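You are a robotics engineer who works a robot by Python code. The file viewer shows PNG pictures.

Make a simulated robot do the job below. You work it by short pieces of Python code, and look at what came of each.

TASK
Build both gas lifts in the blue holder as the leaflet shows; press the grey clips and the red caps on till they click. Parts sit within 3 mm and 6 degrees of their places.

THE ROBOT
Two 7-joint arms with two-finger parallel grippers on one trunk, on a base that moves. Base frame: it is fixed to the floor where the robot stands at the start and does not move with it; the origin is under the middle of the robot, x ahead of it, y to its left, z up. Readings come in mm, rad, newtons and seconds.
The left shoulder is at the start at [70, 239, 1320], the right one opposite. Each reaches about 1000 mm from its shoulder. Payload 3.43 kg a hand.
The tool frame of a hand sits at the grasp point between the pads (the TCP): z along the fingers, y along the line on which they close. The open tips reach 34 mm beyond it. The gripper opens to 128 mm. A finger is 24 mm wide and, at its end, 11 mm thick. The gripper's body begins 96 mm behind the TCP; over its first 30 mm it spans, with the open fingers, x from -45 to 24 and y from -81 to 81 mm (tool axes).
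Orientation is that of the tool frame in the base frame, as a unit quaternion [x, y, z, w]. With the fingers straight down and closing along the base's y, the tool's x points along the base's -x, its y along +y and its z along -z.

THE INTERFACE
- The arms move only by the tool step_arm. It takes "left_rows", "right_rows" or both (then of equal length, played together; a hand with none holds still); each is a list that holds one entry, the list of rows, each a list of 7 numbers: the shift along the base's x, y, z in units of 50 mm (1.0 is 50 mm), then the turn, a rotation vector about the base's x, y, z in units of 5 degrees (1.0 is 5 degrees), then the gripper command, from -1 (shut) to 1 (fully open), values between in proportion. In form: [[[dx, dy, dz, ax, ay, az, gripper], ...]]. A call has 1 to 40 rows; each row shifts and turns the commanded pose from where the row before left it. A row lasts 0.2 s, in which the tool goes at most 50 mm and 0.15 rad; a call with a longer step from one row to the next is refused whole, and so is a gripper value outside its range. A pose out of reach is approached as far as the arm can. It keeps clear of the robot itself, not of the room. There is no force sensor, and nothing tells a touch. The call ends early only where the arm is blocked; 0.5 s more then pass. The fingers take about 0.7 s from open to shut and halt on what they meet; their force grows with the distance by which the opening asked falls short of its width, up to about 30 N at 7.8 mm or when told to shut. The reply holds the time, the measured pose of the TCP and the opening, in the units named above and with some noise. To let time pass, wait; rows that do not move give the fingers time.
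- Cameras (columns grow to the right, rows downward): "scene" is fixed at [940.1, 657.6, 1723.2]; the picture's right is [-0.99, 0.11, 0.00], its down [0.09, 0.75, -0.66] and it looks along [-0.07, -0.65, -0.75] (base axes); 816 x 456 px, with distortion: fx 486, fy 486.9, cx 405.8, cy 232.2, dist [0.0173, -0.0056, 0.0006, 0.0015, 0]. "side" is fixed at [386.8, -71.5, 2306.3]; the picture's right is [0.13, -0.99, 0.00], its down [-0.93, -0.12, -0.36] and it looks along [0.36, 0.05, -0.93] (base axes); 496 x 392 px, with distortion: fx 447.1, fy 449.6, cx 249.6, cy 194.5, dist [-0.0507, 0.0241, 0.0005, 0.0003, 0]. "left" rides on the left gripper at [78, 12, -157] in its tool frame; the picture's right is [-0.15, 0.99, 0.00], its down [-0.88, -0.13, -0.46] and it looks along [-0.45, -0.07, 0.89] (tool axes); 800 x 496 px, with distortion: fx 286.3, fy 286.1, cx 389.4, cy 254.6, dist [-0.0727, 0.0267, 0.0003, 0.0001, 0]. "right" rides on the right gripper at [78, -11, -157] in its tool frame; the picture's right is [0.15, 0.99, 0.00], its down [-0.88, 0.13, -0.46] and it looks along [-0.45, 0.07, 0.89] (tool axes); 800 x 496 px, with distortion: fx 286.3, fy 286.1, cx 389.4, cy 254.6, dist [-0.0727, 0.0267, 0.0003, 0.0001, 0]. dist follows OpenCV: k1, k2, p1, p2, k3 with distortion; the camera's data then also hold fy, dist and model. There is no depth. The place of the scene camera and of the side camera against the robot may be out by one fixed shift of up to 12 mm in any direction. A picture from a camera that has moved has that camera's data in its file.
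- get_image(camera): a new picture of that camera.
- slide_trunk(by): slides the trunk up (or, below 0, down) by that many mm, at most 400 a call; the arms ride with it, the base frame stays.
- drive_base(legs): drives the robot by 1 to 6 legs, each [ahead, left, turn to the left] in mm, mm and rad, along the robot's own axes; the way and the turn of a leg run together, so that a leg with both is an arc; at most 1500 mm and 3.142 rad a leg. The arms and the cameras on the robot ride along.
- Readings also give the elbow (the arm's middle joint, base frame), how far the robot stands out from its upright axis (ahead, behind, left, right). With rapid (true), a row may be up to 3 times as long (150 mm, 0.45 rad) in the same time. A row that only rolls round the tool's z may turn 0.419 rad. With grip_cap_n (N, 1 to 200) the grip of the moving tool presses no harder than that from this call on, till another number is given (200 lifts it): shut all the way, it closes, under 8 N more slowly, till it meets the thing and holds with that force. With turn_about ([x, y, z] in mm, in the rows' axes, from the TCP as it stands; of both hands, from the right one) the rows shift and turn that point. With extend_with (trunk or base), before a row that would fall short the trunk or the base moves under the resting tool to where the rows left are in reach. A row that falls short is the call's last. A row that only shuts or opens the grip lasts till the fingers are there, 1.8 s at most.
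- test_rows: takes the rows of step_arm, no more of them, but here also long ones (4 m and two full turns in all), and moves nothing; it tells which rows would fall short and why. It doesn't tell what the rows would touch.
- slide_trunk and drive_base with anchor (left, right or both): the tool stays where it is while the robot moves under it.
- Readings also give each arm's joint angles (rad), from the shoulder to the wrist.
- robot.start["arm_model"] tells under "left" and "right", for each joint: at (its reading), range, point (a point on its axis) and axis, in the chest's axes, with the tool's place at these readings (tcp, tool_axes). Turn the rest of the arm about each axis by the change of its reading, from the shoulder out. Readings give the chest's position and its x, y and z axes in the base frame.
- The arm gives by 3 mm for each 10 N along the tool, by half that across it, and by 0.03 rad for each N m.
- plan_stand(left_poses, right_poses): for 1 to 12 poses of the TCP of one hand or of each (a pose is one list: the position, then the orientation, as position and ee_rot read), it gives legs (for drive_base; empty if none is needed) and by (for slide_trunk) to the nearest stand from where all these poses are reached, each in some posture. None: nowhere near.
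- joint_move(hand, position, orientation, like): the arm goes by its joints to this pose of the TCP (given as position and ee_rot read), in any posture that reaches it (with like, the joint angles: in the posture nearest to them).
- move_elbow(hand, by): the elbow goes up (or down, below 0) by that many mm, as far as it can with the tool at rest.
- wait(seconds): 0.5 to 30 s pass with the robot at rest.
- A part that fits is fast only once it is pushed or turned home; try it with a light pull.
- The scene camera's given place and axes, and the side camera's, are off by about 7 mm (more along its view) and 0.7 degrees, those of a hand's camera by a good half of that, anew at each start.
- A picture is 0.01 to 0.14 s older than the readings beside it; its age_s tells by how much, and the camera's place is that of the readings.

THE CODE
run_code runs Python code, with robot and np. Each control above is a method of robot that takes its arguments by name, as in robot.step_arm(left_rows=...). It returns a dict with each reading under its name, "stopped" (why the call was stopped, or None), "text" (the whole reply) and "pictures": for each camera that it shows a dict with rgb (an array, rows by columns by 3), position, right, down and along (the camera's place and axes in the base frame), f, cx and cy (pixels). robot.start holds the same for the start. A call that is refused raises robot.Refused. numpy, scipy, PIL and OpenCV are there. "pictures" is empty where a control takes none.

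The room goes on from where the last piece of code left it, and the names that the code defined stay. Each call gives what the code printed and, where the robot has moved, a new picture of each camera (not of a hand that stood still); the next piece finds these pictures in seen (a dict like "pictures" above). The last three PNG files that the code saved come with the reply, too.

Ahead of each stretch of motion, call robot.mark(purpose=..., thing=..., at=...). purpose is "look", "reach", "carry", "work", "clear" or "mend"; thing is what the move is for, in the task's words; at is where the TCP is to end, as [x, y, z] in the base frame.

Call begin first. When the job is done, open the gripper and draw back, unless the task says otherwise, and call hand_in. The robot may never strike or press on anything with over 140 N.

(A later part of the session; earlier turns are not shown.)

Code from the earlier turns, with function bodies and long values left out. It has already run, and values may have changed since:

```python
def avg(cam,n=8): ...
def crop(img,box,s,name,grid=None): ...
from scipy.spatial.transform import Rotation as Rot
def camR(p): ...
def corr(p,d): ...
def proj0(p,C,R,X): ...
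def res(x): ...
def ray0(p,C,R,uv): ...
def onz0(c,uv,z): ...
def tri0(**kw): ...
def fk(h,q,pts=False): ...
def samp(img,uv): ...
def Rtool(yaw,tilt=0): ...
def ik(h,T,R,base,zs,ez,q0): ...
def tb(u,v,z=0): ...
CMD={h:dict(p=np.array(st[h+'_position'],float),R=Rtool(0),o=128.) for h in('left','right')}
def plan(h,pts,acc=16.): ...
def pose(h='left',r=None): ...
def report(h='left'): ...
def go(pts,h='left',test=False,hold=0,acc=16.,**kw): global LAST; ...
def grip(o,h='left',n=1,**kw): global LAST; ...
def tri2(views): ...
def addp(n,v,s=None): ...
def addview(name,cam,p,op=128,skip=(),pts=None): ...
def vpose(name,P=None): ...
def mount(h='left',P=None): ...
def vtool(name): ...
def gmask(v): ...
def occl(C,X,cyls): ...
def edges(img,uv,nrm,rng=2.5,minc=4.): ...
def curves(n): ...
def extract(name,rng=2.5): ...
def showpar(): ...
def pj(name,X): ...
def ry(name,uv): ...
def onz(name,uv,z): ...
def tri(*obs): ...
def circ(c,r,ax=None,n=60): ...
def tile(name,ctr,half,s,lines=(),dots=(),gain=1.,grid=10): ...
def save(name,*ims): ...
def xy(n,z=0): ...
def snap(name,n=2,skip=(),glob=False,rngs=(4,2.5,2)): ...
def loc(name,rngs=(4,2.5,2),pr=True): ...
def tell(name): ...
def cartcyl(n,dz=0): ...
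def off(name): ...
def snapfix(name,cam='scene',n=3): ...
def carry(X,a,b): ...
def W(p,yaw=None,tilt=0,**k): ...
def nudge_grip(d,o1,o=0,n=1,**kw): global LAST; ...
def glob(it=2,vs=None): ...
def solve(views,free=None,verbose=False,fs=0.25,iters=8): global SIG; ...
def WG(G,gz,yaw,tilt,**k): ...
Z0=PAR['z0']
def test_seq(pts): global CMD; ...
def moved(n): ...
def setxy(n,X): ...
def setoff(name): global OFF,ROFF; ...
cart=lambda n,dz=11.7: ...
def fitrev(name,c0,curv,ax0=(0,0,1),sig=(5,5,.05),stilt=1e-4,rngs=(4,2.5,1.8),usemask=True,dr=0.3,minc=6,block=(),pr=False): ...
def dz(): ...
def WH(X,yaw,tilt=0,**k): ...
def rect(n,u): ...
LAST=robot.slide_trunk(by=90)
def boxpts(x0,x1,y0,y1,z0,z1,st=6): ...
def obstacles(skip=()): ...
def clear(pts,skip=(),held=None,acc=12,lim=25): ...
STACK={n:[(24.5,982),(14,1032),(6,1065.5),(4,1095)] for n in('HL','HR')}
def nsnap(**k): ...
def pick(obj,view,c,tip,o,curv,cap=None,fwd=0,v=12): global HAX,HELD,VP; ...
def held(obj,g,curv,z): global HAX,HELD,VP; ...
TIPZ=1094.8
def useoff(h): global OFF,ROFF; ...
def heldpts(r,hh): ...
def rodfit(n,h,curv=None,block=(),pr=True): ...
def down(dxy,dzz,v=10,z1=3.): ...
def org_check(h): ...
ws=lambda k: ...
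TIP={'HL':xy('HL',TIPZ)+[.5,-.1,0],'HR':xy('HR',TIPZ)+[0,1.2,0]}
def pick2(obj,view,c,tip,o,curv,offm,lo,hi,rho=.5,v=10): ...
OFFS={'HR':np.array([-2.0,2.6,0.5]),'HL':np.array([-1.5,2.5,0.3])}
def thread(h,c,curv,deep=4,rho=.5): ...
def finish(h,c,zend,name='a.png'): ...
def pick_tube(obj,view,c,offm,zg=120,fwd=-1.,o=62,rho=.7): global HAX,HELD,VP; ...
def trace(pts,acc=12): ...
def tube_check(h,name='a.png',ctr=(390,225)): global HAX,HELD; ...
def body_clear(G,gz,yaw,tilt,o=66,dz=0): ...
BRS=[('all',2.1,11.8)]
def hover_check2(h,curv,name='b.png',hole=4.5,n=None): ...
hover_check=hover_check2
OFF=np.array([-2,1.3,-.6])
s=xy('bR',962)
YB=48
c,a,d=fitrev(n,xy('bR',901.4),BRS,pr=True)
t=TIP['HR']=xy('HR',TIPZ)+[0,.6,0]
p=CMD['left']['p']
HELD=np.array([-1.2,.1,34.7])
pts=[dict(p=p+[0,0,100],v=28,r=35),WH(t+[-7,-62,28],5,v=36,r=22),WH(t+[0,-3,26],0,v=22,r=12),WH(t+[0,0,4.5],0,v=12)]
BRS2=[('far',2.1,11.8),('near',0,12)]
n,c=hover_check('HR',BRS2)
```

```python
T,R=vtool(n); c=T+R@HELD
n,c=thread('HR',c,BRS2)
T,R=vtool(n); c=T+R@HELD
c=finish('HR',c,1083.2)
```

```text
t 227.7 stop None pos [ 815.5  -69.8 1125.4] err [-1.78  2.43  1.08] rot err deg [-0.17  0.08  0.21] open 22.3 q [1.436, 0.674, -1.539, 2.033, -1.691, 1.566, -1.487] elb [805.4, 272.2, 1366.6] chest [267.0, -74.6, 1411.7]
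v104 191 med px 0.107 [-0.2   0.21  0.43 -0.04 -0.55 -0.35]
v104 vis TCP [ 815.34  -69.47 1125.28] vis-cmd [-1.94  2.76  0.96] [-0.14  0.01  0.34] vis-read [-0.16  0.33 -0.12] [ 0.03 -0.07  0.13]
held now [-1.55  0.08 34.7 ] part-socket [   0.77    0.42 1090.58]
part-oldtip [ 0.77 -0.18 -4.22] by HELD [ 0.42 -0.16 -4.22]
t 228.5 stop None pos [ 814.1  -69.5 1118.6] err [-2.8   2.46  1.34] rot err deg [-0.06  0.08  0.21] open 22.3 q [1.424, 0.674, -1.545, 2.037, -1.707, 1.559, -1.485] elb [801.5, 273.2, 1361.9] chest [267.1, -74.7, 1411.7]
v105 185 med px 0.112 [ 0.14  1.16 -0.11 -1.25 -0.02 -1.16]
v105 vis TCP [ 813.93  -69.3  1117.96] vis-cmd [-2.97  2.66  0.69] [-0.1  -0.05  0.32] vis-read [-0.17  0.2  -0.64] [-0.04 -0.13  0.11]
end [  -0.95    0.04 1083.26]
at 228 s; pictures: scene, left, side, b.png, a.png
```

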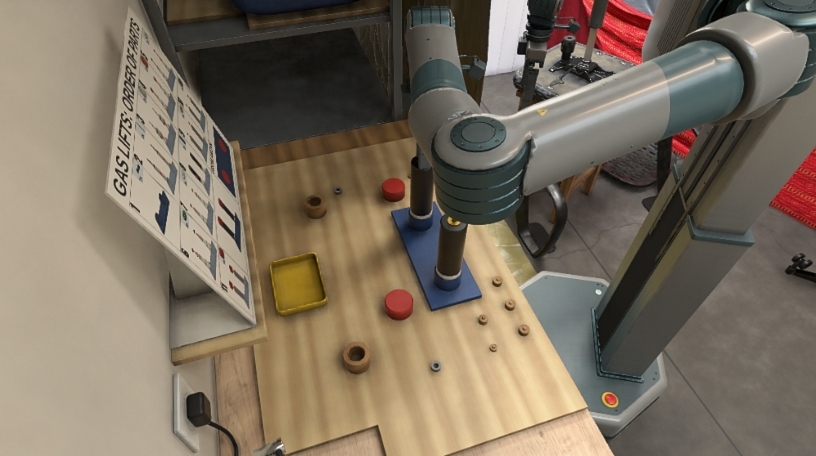

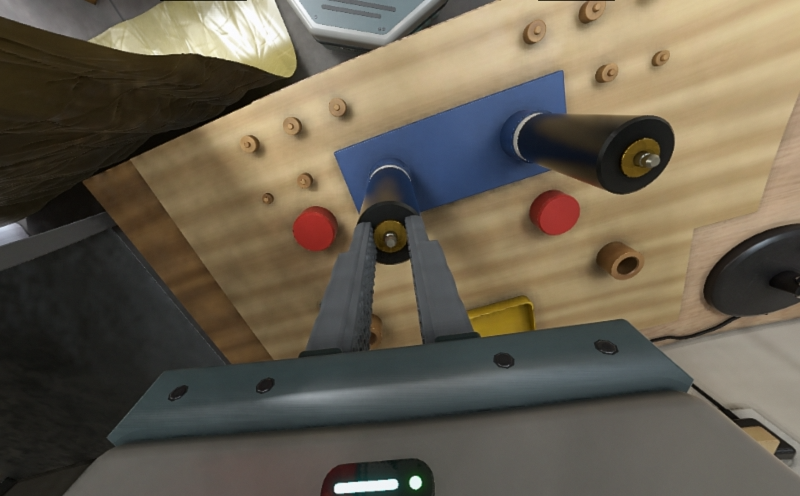

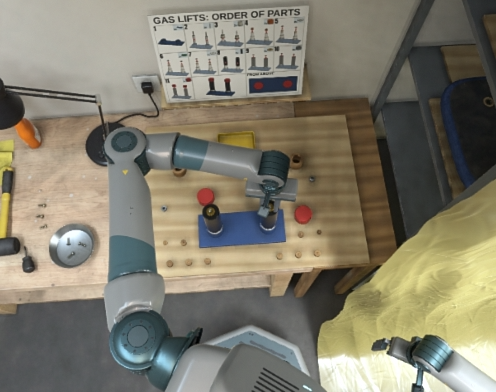

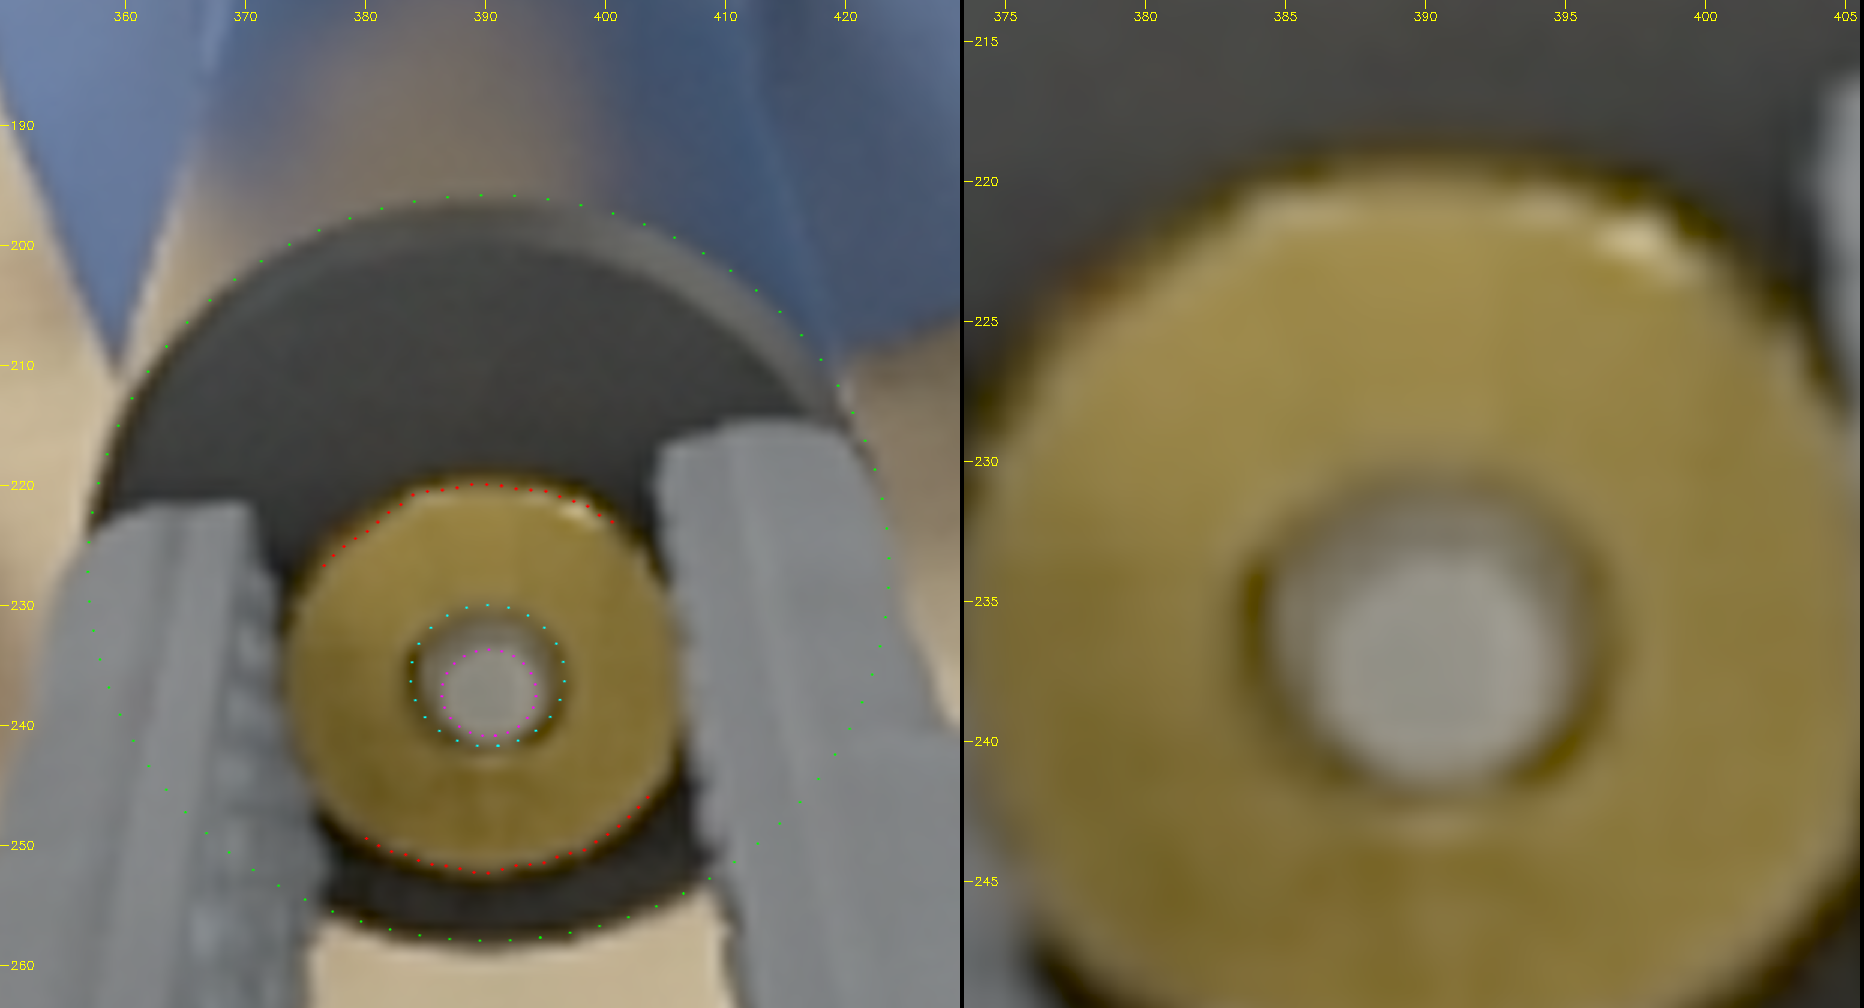

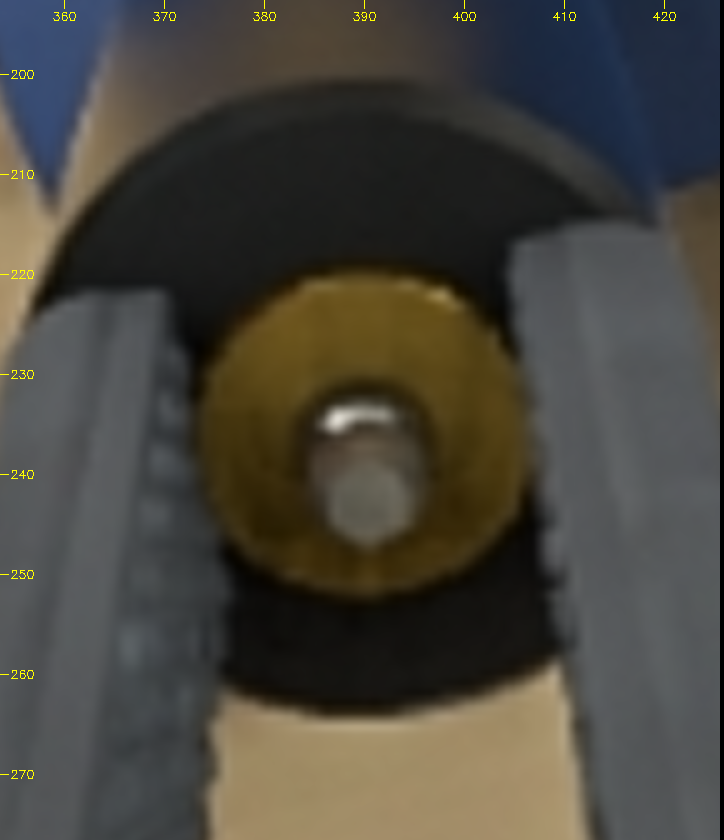

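```python
OFF=np.array([-2,1.0,-1.0]); ROFF=Rot.from_rotvec(np.radians([.05,.05,.1])).as_matrix()
p=CMD['left']['p']; s=xy('cR',951)
pts=[dict(p=p+[30,0,12],v=24,r=16),W([935,-150,1080],0,0,v=46,r=60),W(s+[0,0,36],0,v=38,r=24,o=34),W(s,0,v=16)]
o_=CMD['left']['o']; CMD['left']['o']=38; LAST['left_opening']=38
clear(pts+[W(s-[0,0,25],0,v=12)],skip=('cR',),lim=35); go(pts+[W(s-[0,0,26],0,v=12)],acc=12,test=True); CMD['left']['o']=o_; LAST['left_opening']=22.3
save('a.png',tile('v94',xy('cL',893),22,14,gain=1.3),tile('v93',xy('cL',893),22,14,gain=1.3),tile('v100',xy('cR',893),22,14,gain=1.5))
save('c.png',tile('sside',(230,55),(85,52),11))
```

```text
15 rows; clearances {('fing', 'HR0'): (-1.4, 0), ('fing', 'HR1'): (12.8, 1), ('fing', 'shR'): (22.3, 15)}
15 every row is in reach
at 228 s; pictures: scene, side, a.png, c.png
```

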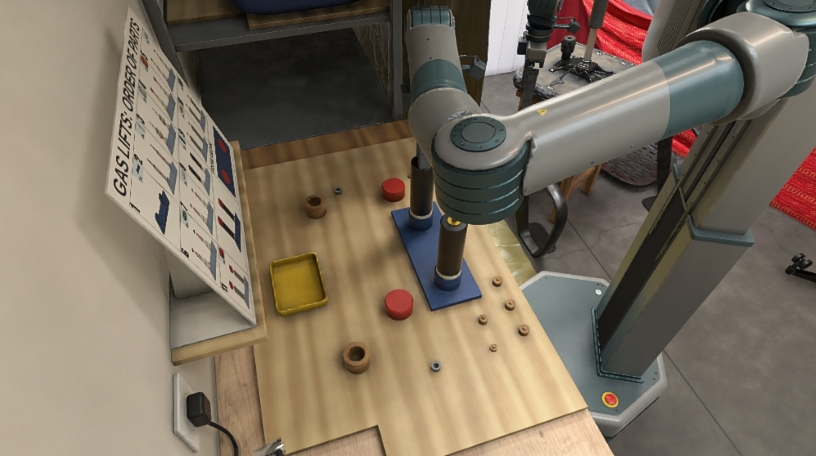

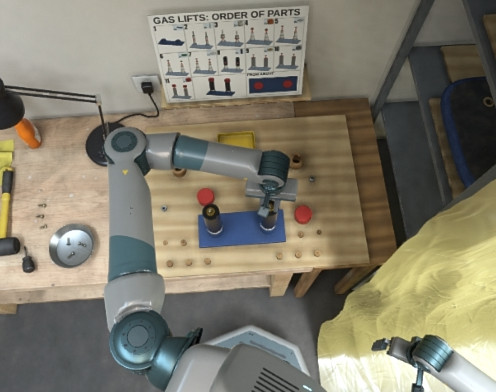

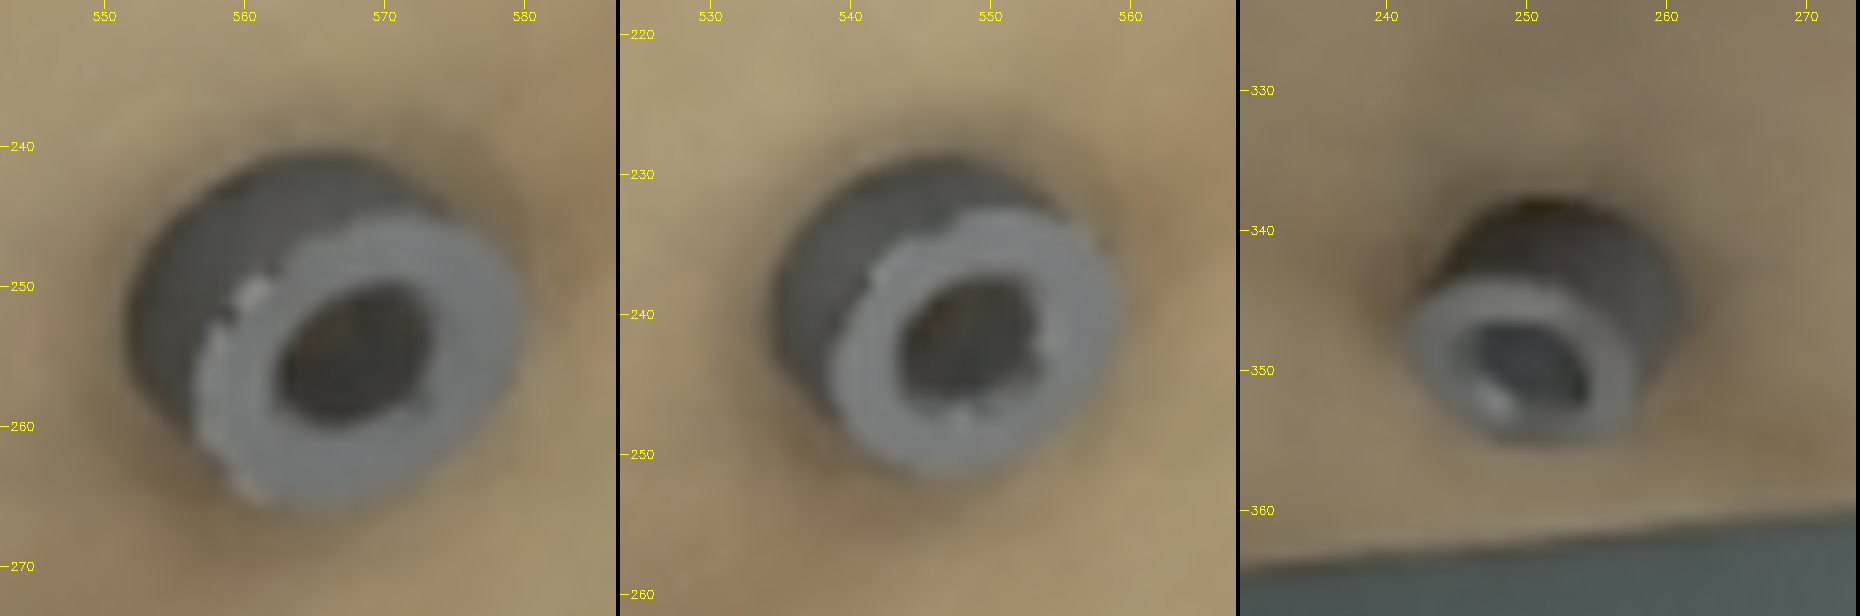

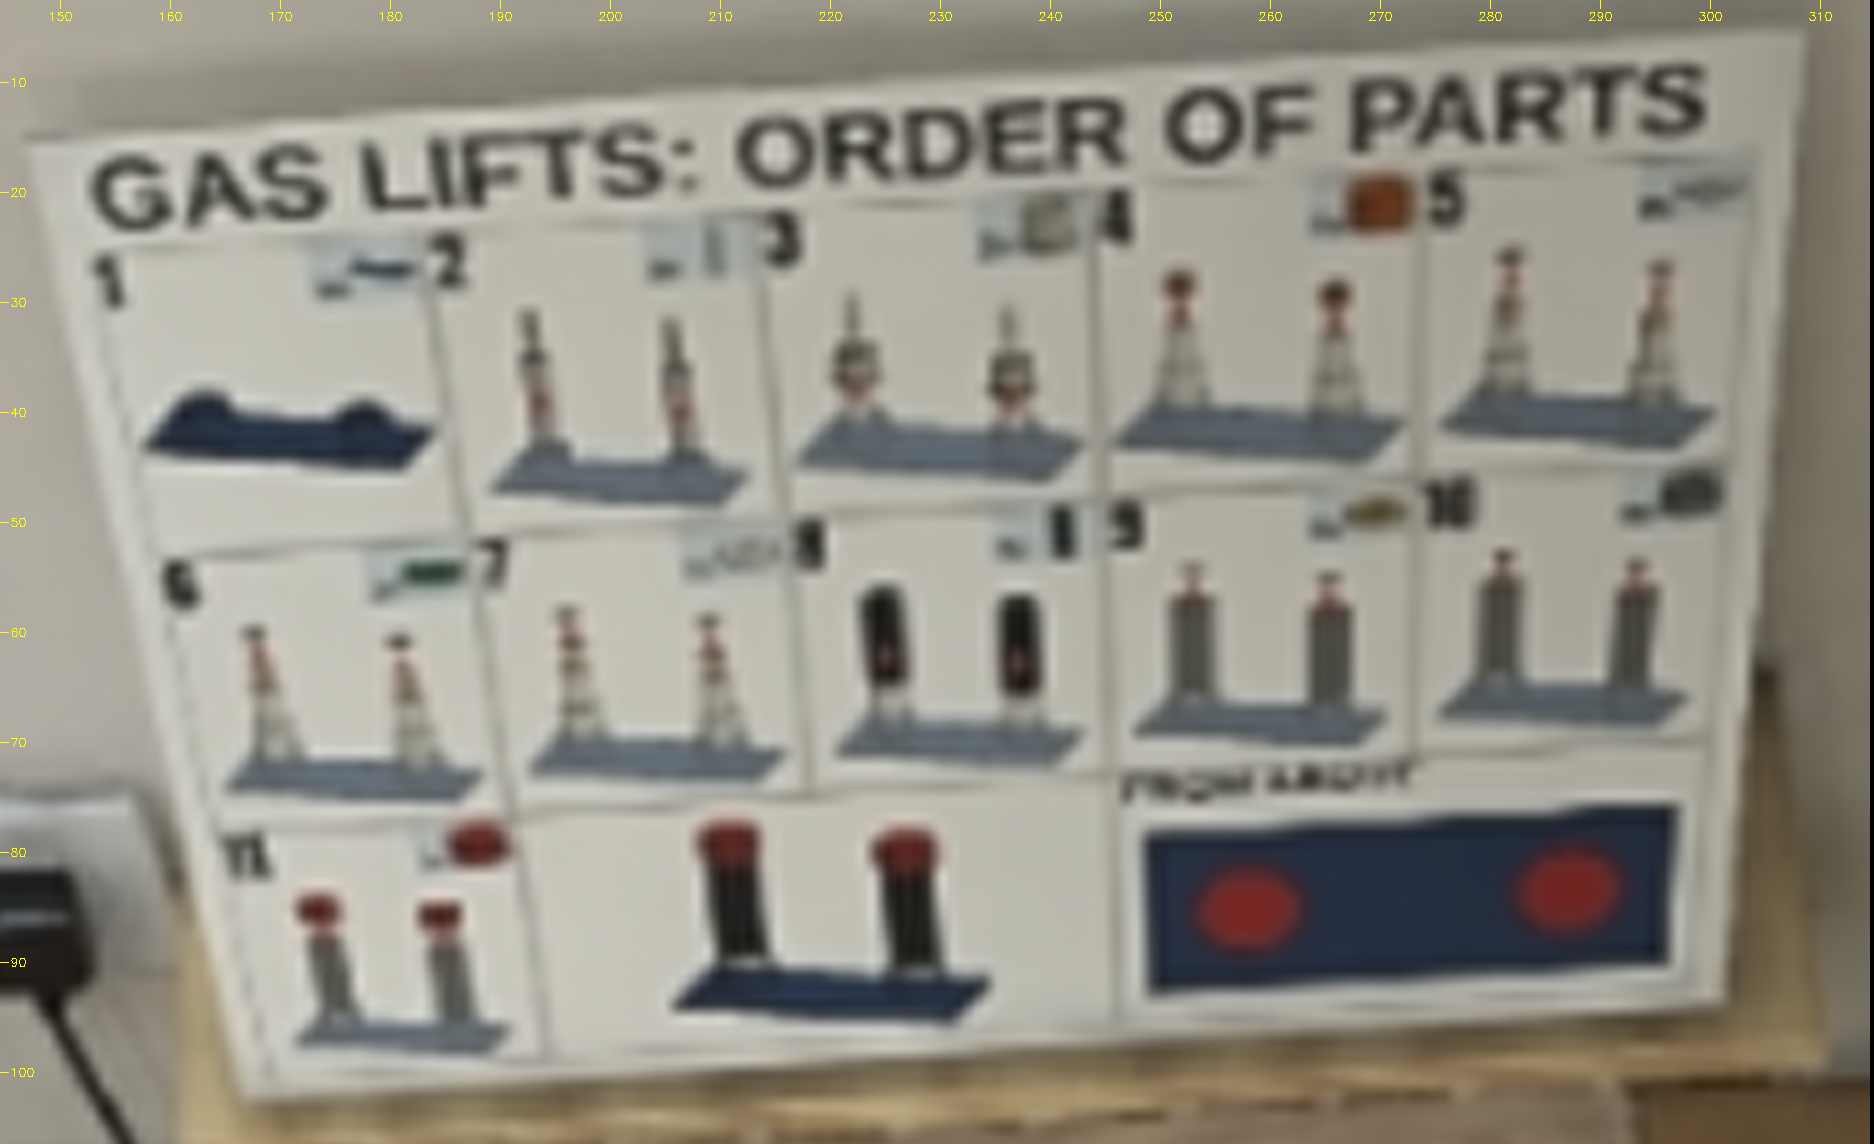

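```python
pts[0]=dict(p=p+[28,0,18],v=24,r=16)
robot.mark(purpose='clear',thing='brass washer (right lift)',at=[float(x) for x in p+OFF+[28,0,18]])
grip(38)
n=nsnap(); save('b.png',tile(n,(390,230),(42,42),10,gain=1.5))
robot.mark(purpose='reach',thing='grey clip (right lift)',at=[1001.6,-201.3,927])
go(pts,acc=12)
CLP=[('far',7.9,8.6),('near',0,8.75),('all',7.9,4.4)]
n=nsnap(); c,a,d=fitrev(n,xy('cR',Z0),CLP,pr=True)
save('a.png',tile(n,(390,215),(50,45),10,dots=d,gain=1.3))
```

```text
t 229.0 stop None pos [ 814.   -69.5 1118.6] err [-2.9   2.46  1.34] rot err deg [-0.06  0.08  0.21] open 37.6 q [1.424, 0.674, -1.545, 2.035, -1.705, 1.559, -1.485] elb [804.0, 268.9, 1361.6] chest [267.0, -74.7, 1411.7]
v106 182 med px 0.098 [ 0.01  1.09  0.12 -0.79  0.13 -0.93]
v106 vis TCP [ 813.86  -69.35 1117.8 ] vis-cmd [-3.05  2.61  0.54] [-0.02  0.02  0.31] vis-read [-0.14  0.15 -0.8 ] [ 0.04 -0.06  0.1 ]
t 232.1 stop None pos [1002.4 -201.1  953. ] err [-1.18  1.19  1.  ] rot err deg [0.05 0.16 0.1 ] open 34.5 q [1.257, 0.169, -1.581, 0.866, -1.768, 1.319, -2.129] elb [798.5, 61.8, 1281.7] chest [266.7, -73.7, 1412.9]
v107 92 med px 0.150 [-0.81 -0.06  0.46 -0.1  -1.09  0.55]
v107 vis TCP [1002.11 -199.82  953.44] vis-cmd [-1.47  2.47  1.44] [-0.12  0.16 -0.01] vis-read [-0.29  1.28  0.44] [-0.17 -0.   -0.11]
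v107 c [1001.5  -201.16  889.52] sd [0.11 0.1  0.05] tilt deg [-0. -0.] dr [ 0.45 -0.01 -0.04] med 0.09 [31, 26, 28]
at 232 s; pictures: scene, left, side, b.png, a.png
```

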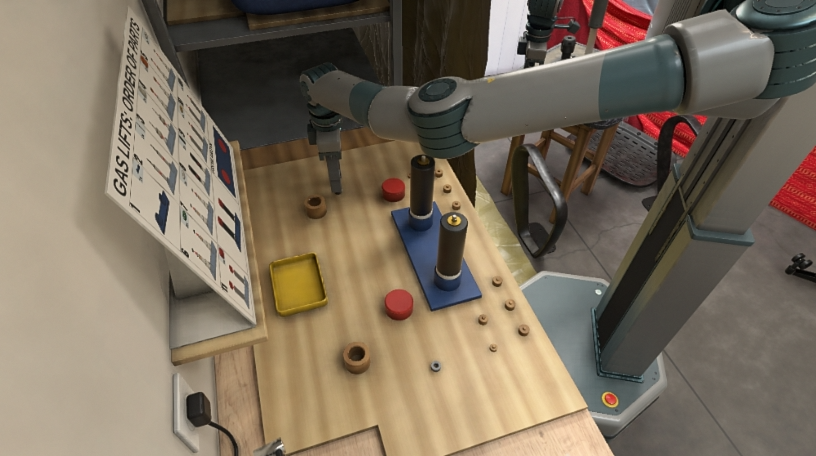

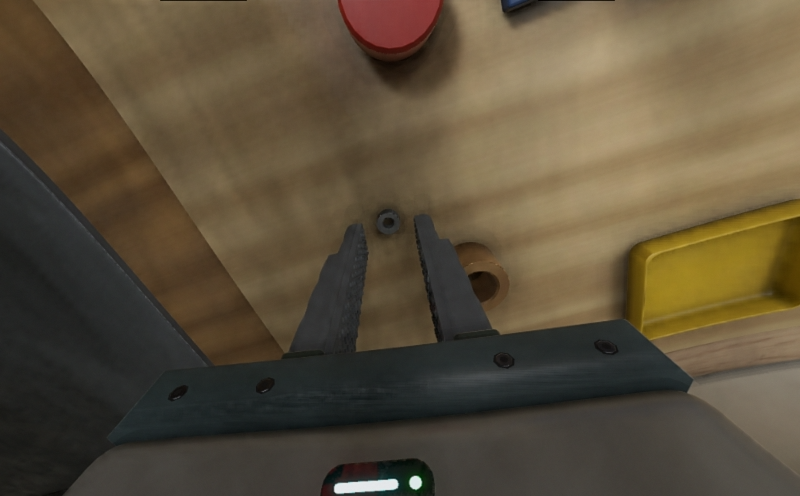

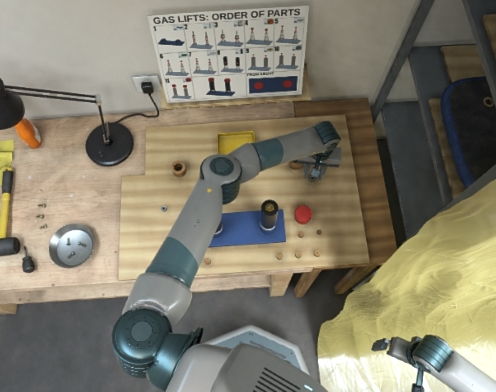

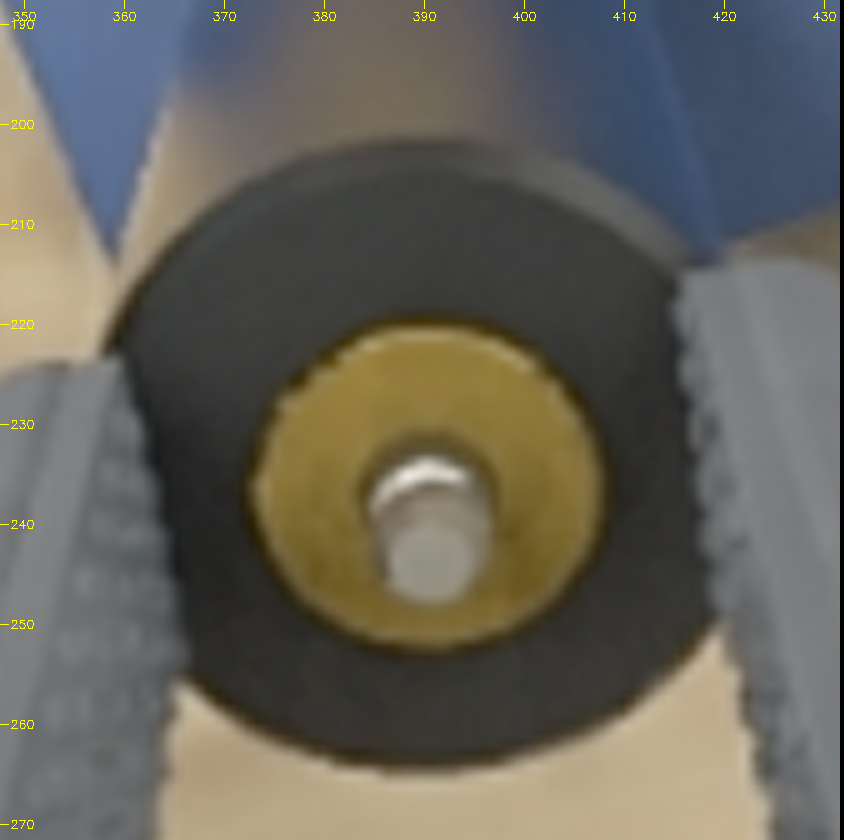

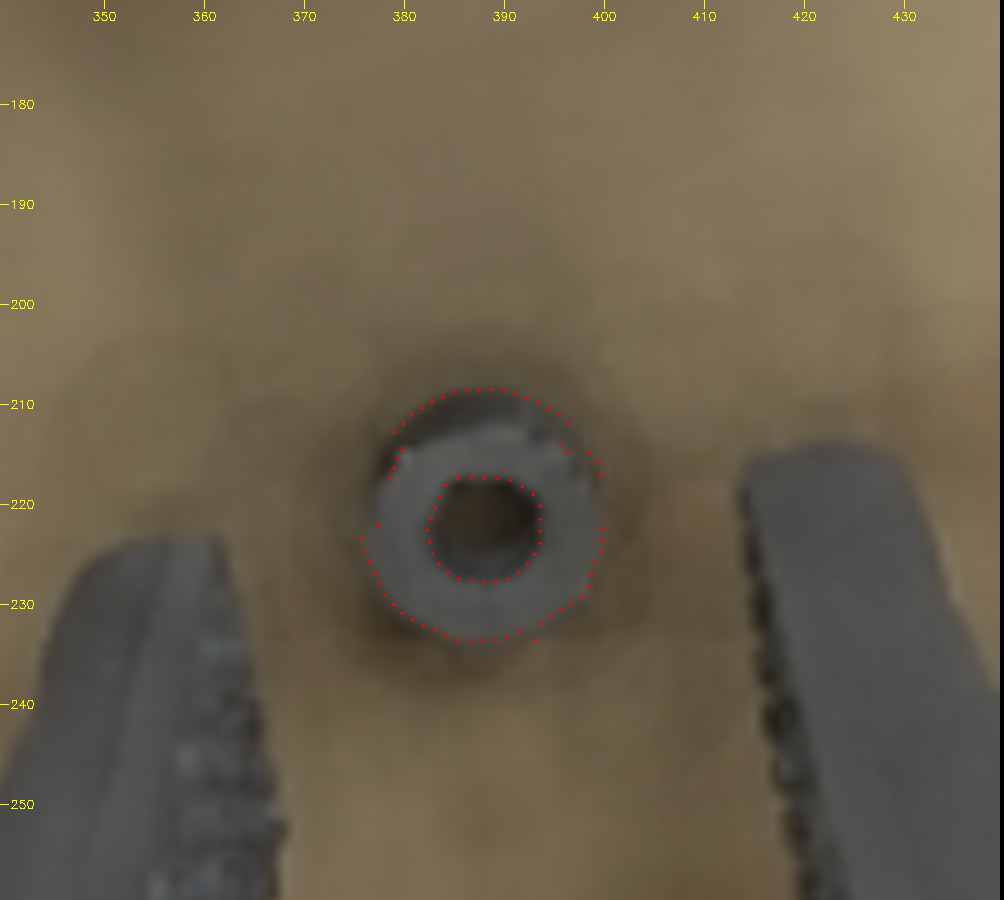

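```python
pick2('cR',n,c+[-.8,0,0],3.3,28,CLP,np.array([-1.8,1.6,.2]),2.0,4.8,v=10)
```

```text
t 233.4 stop None pos [1000.  -203.2  926. ] err [-2.34 -0.01  0.  ] rot err deg [0.05 0.28 0.1 ] open 28.7 q [1.223, 0.134, -1.59, 0.794, -1.775, 1.283, -2.162] elb [789.9, 50.7, 1267.6] chest [266.6, -74.0, 1412.9]
v108 93 med px 0.170 [ 0.8  -0.82  1.55  0.34 -0.26  1.72]
v108 vis TCP [1000.01 -202.55  926.06] vis-cmd [-2.33  0.64  0.06] [0.03 0.11 0.04] vis-read [0.01 0.65 0.06] [-0.02 -0.16 -0.06]
part in tool before closing [-1.54  1.47 36.54]
t 234.0 stop None pos [1000.2 -202.7  926. ] err [-2.14  0.49  0.  ] rot err deg [0.05 0.28 0.1 ] open 15.9 q [1.223, 0.134, -1.59, 0.792, -1.775, 1.283, -2.164] elb [789.9, 50.7, 1267.6] chest [266.4, -73.9, 1412.9]
v109 46 med px 0.174 [ 0.86 -0.75  1.57  0.33 -0.02  0.73]
v109 vis TCP [1000.33 -201.92  926.15] vis-cmd [-2.01  1.27  0.15] [0.05 0.13 0.06] vis-read [0.13 0.78 0.15] [-0.   -0.14 -0.04]
v109 c [1002.27 -201.67  889.52] sd [0.16 0.16 0.05] tilt deg [-0.  0.] dr [0.31 0.17 0.15] med 0.16 [11, 13, 30]
HELD [-2.    0.25 36.62]
at 234 s; pictures: scene, left, side, a.png
```

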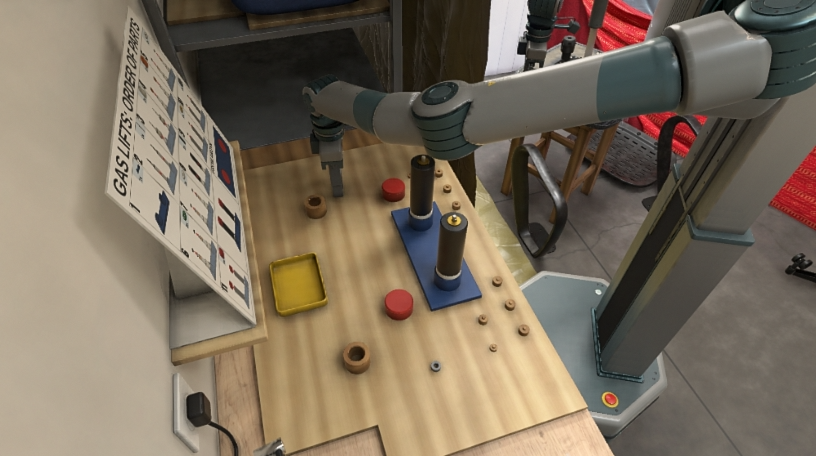

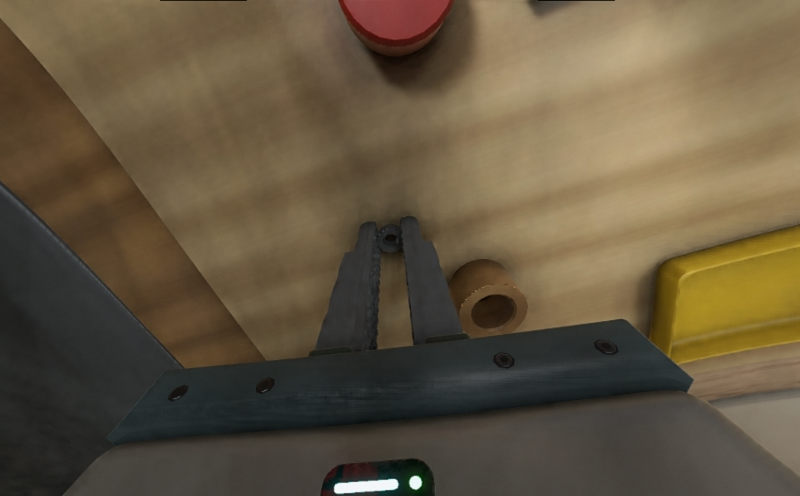

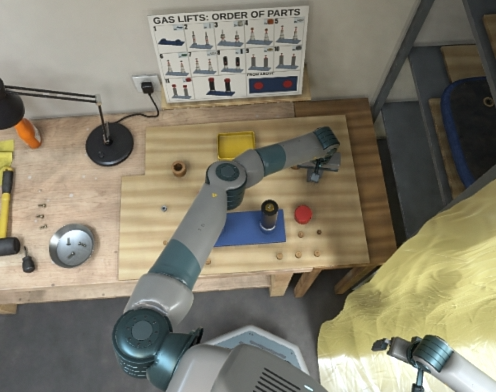

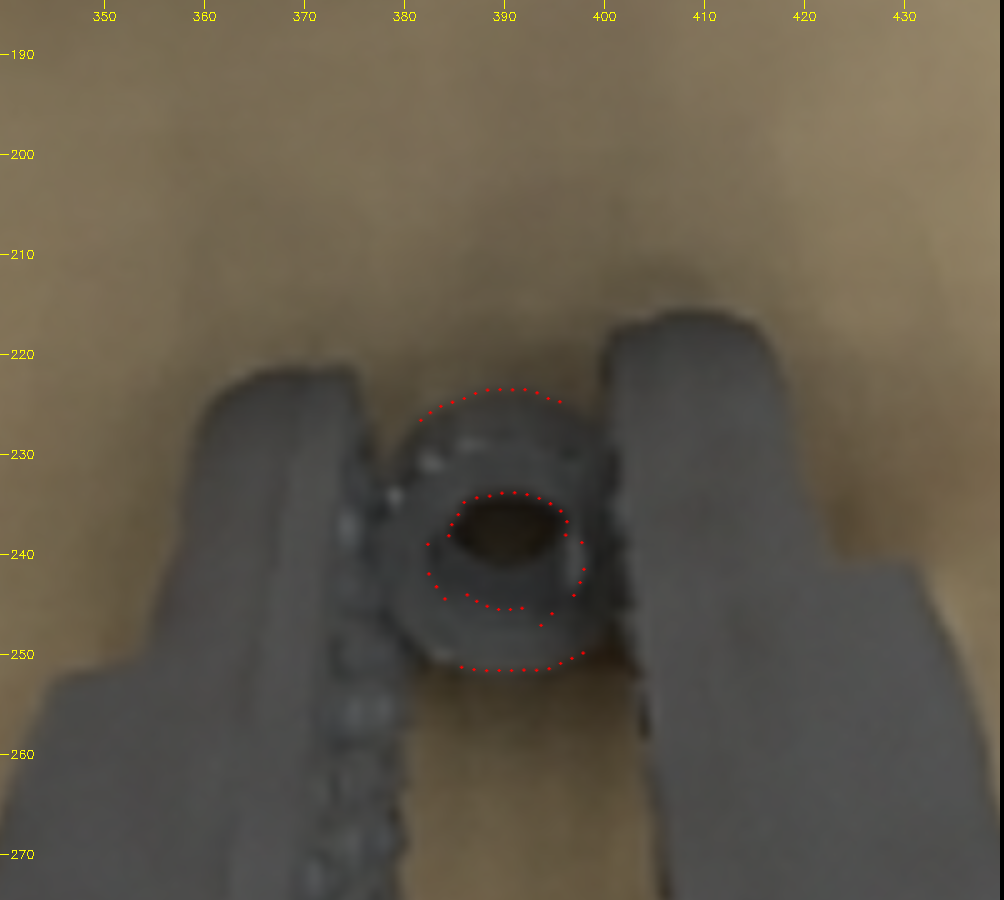

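```python
HELD=np.array([-1.9,.1,36.6])
OFFS['HR']=np.array([-2.4,2.6,.7]); useoff('HR'); t=TIP['HR']; p=CMD['left']['p']
STACK['HR']=[(25,1080.5),(12,1083),(4,1095)]; STACK['HL']=[(25,1080.5),(12,1083),(4,1095)]
pts=[dict(p=p+[-2,2,55],v=26,r=35),WH(t+[58,-42,28],0,v=42,r=30),WH(t+[2.5,-2,26],0,v=24,r=12),WH(t+[0,0,4.5],0,v=12)]
clear(pts,held=heldpts(8.8,7.9),lim=30); rows,_=plan('left',pts,12); txt=robot.test_rows(left_rows=[rows])['text']; print(txt)
assert 'every row' in txt
robot.mark(purpose='carry',thing='grey clip (right lift)',at=[814.3,-69.5,1131])
go(pts,acc=12)
CLP2=[('far',7.9,8.8),('near',0,8.8),('near',7.9,4.45)]
n,c=hover_check('HR',CLP2,hole=4.4)
```

```text
15 rows; clearances {('fing', 'shR'): (28.4, 0), ('fing', 'HR2'): (5.5, 15), ('held', 'HR2'): (6.0, 15), ('fing', 'HR1'): (16.3, 15), ('held', 'HR1'): (16.3, 15), ('fing', 'HR0'): (18.8, 15), ('held', 'HR0'): (18.8, 15)}
every row is in reach
t 237.5 stop None pos [ 814.7  -70.4 1136.4] err [-1.96  1.7   1.2 ] rot err deg [ 0.28  0.31 -0.13] open 15.9 q [1.442, 0.672, -1.515, 2.033, -1.672, 1.592, -1.496] elb [803.9, 271.7, 1367.5] chest [266.9, -72.5, 1414.0]
v110 177 med px 0.117 [ 0.67  0.53  0.45 -0.5  -0.02 -0.8 ]
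v110 vis TCP [ 815.25  -69.86 1135.51] vis-cmd [-1.41  2.24  0.31] [ 0.24  0.23 -0.06] vis-read [ 0.55  0.54 -0.89] [-0.05 -0.08  0.07]
held now [-1.74  0.18 36.6 ] part-socket [   0.73    0.36 1098.91]
part-oldtip [ 0.73 -0.24  4.11] by HELD [ 0.89 -0.32  4.11]
at 238 s; pictures: scene, left, side, b.png
```

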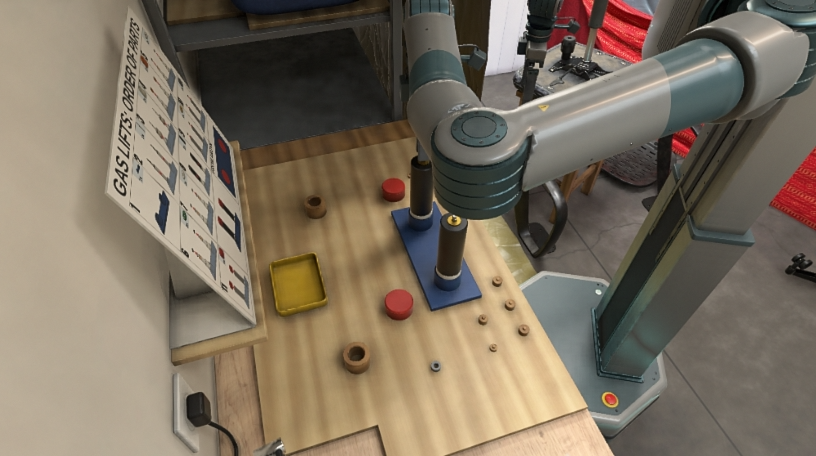

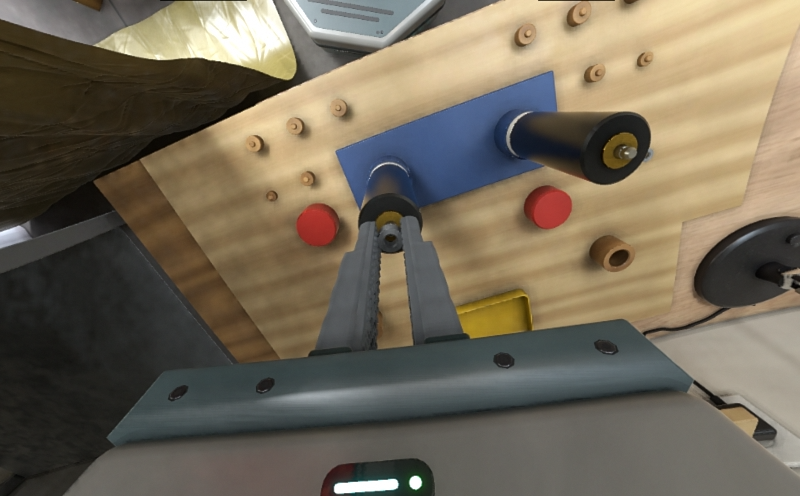

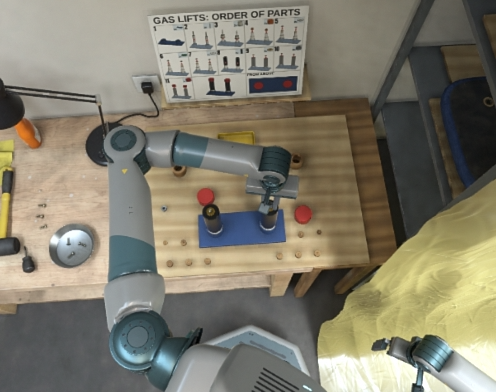

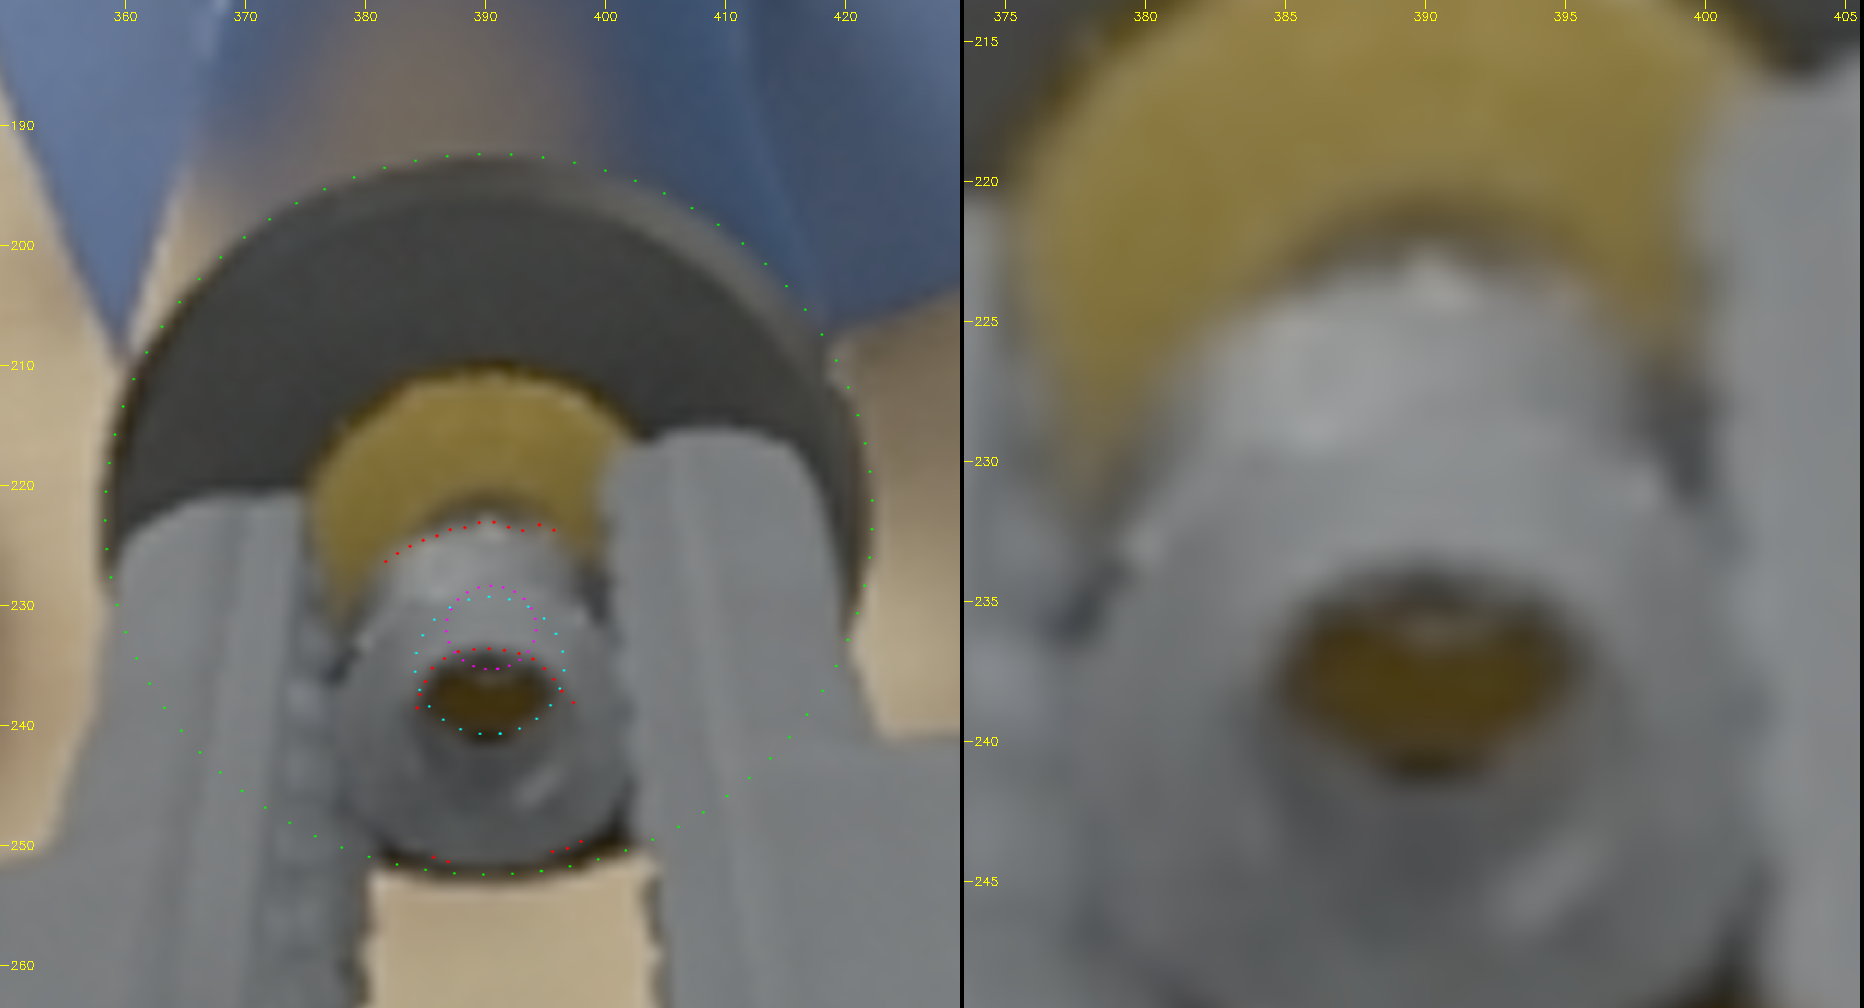

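```python
TIP['HR']=TIP['HR']+[.35,-.1,0]
T,R=vtool(n); HELD=np.array([-1.85,.12,36.6]); c=T+R@HELD
n,c=thread('HR',c,CLP2,deep=5)
```

```text
t 238.7 stop None pos [ 813.9  -70.8 1126.7] err [-2.77  1.28  0.8 ] rot err deg [ 0.28  0.31 -0.13] open 15.9 q [1.428, 0.668, -1.522, 2.032, -1.689, 1.585, -1.492] elb [805.2, 267.9, 1363.8] chest [266.9, -72.5, 1414.0]
v111 185 med px 0.118 [ 0.78  0.06 -0.03  0.21  0.38 -0.85]
v111 vis TCP [ 814.24  -70.8  1127.37] vis-cmd [-2.43  1.28  1.48] [ 0.23  0.13 -0.08] vis-read [ 0.34 -0.    0.67] [-0.06 -0.18  0.05]
held now [-1.8   0.17 36.6 ] part-socket [  -0.15   -0.6  1090.77]
part-oldtip [-0.5  -1.1  -4.03] by HELD [-0.46 -1.15 -4.03]
at 239 s; pictures: scene, left, side, b.png
```

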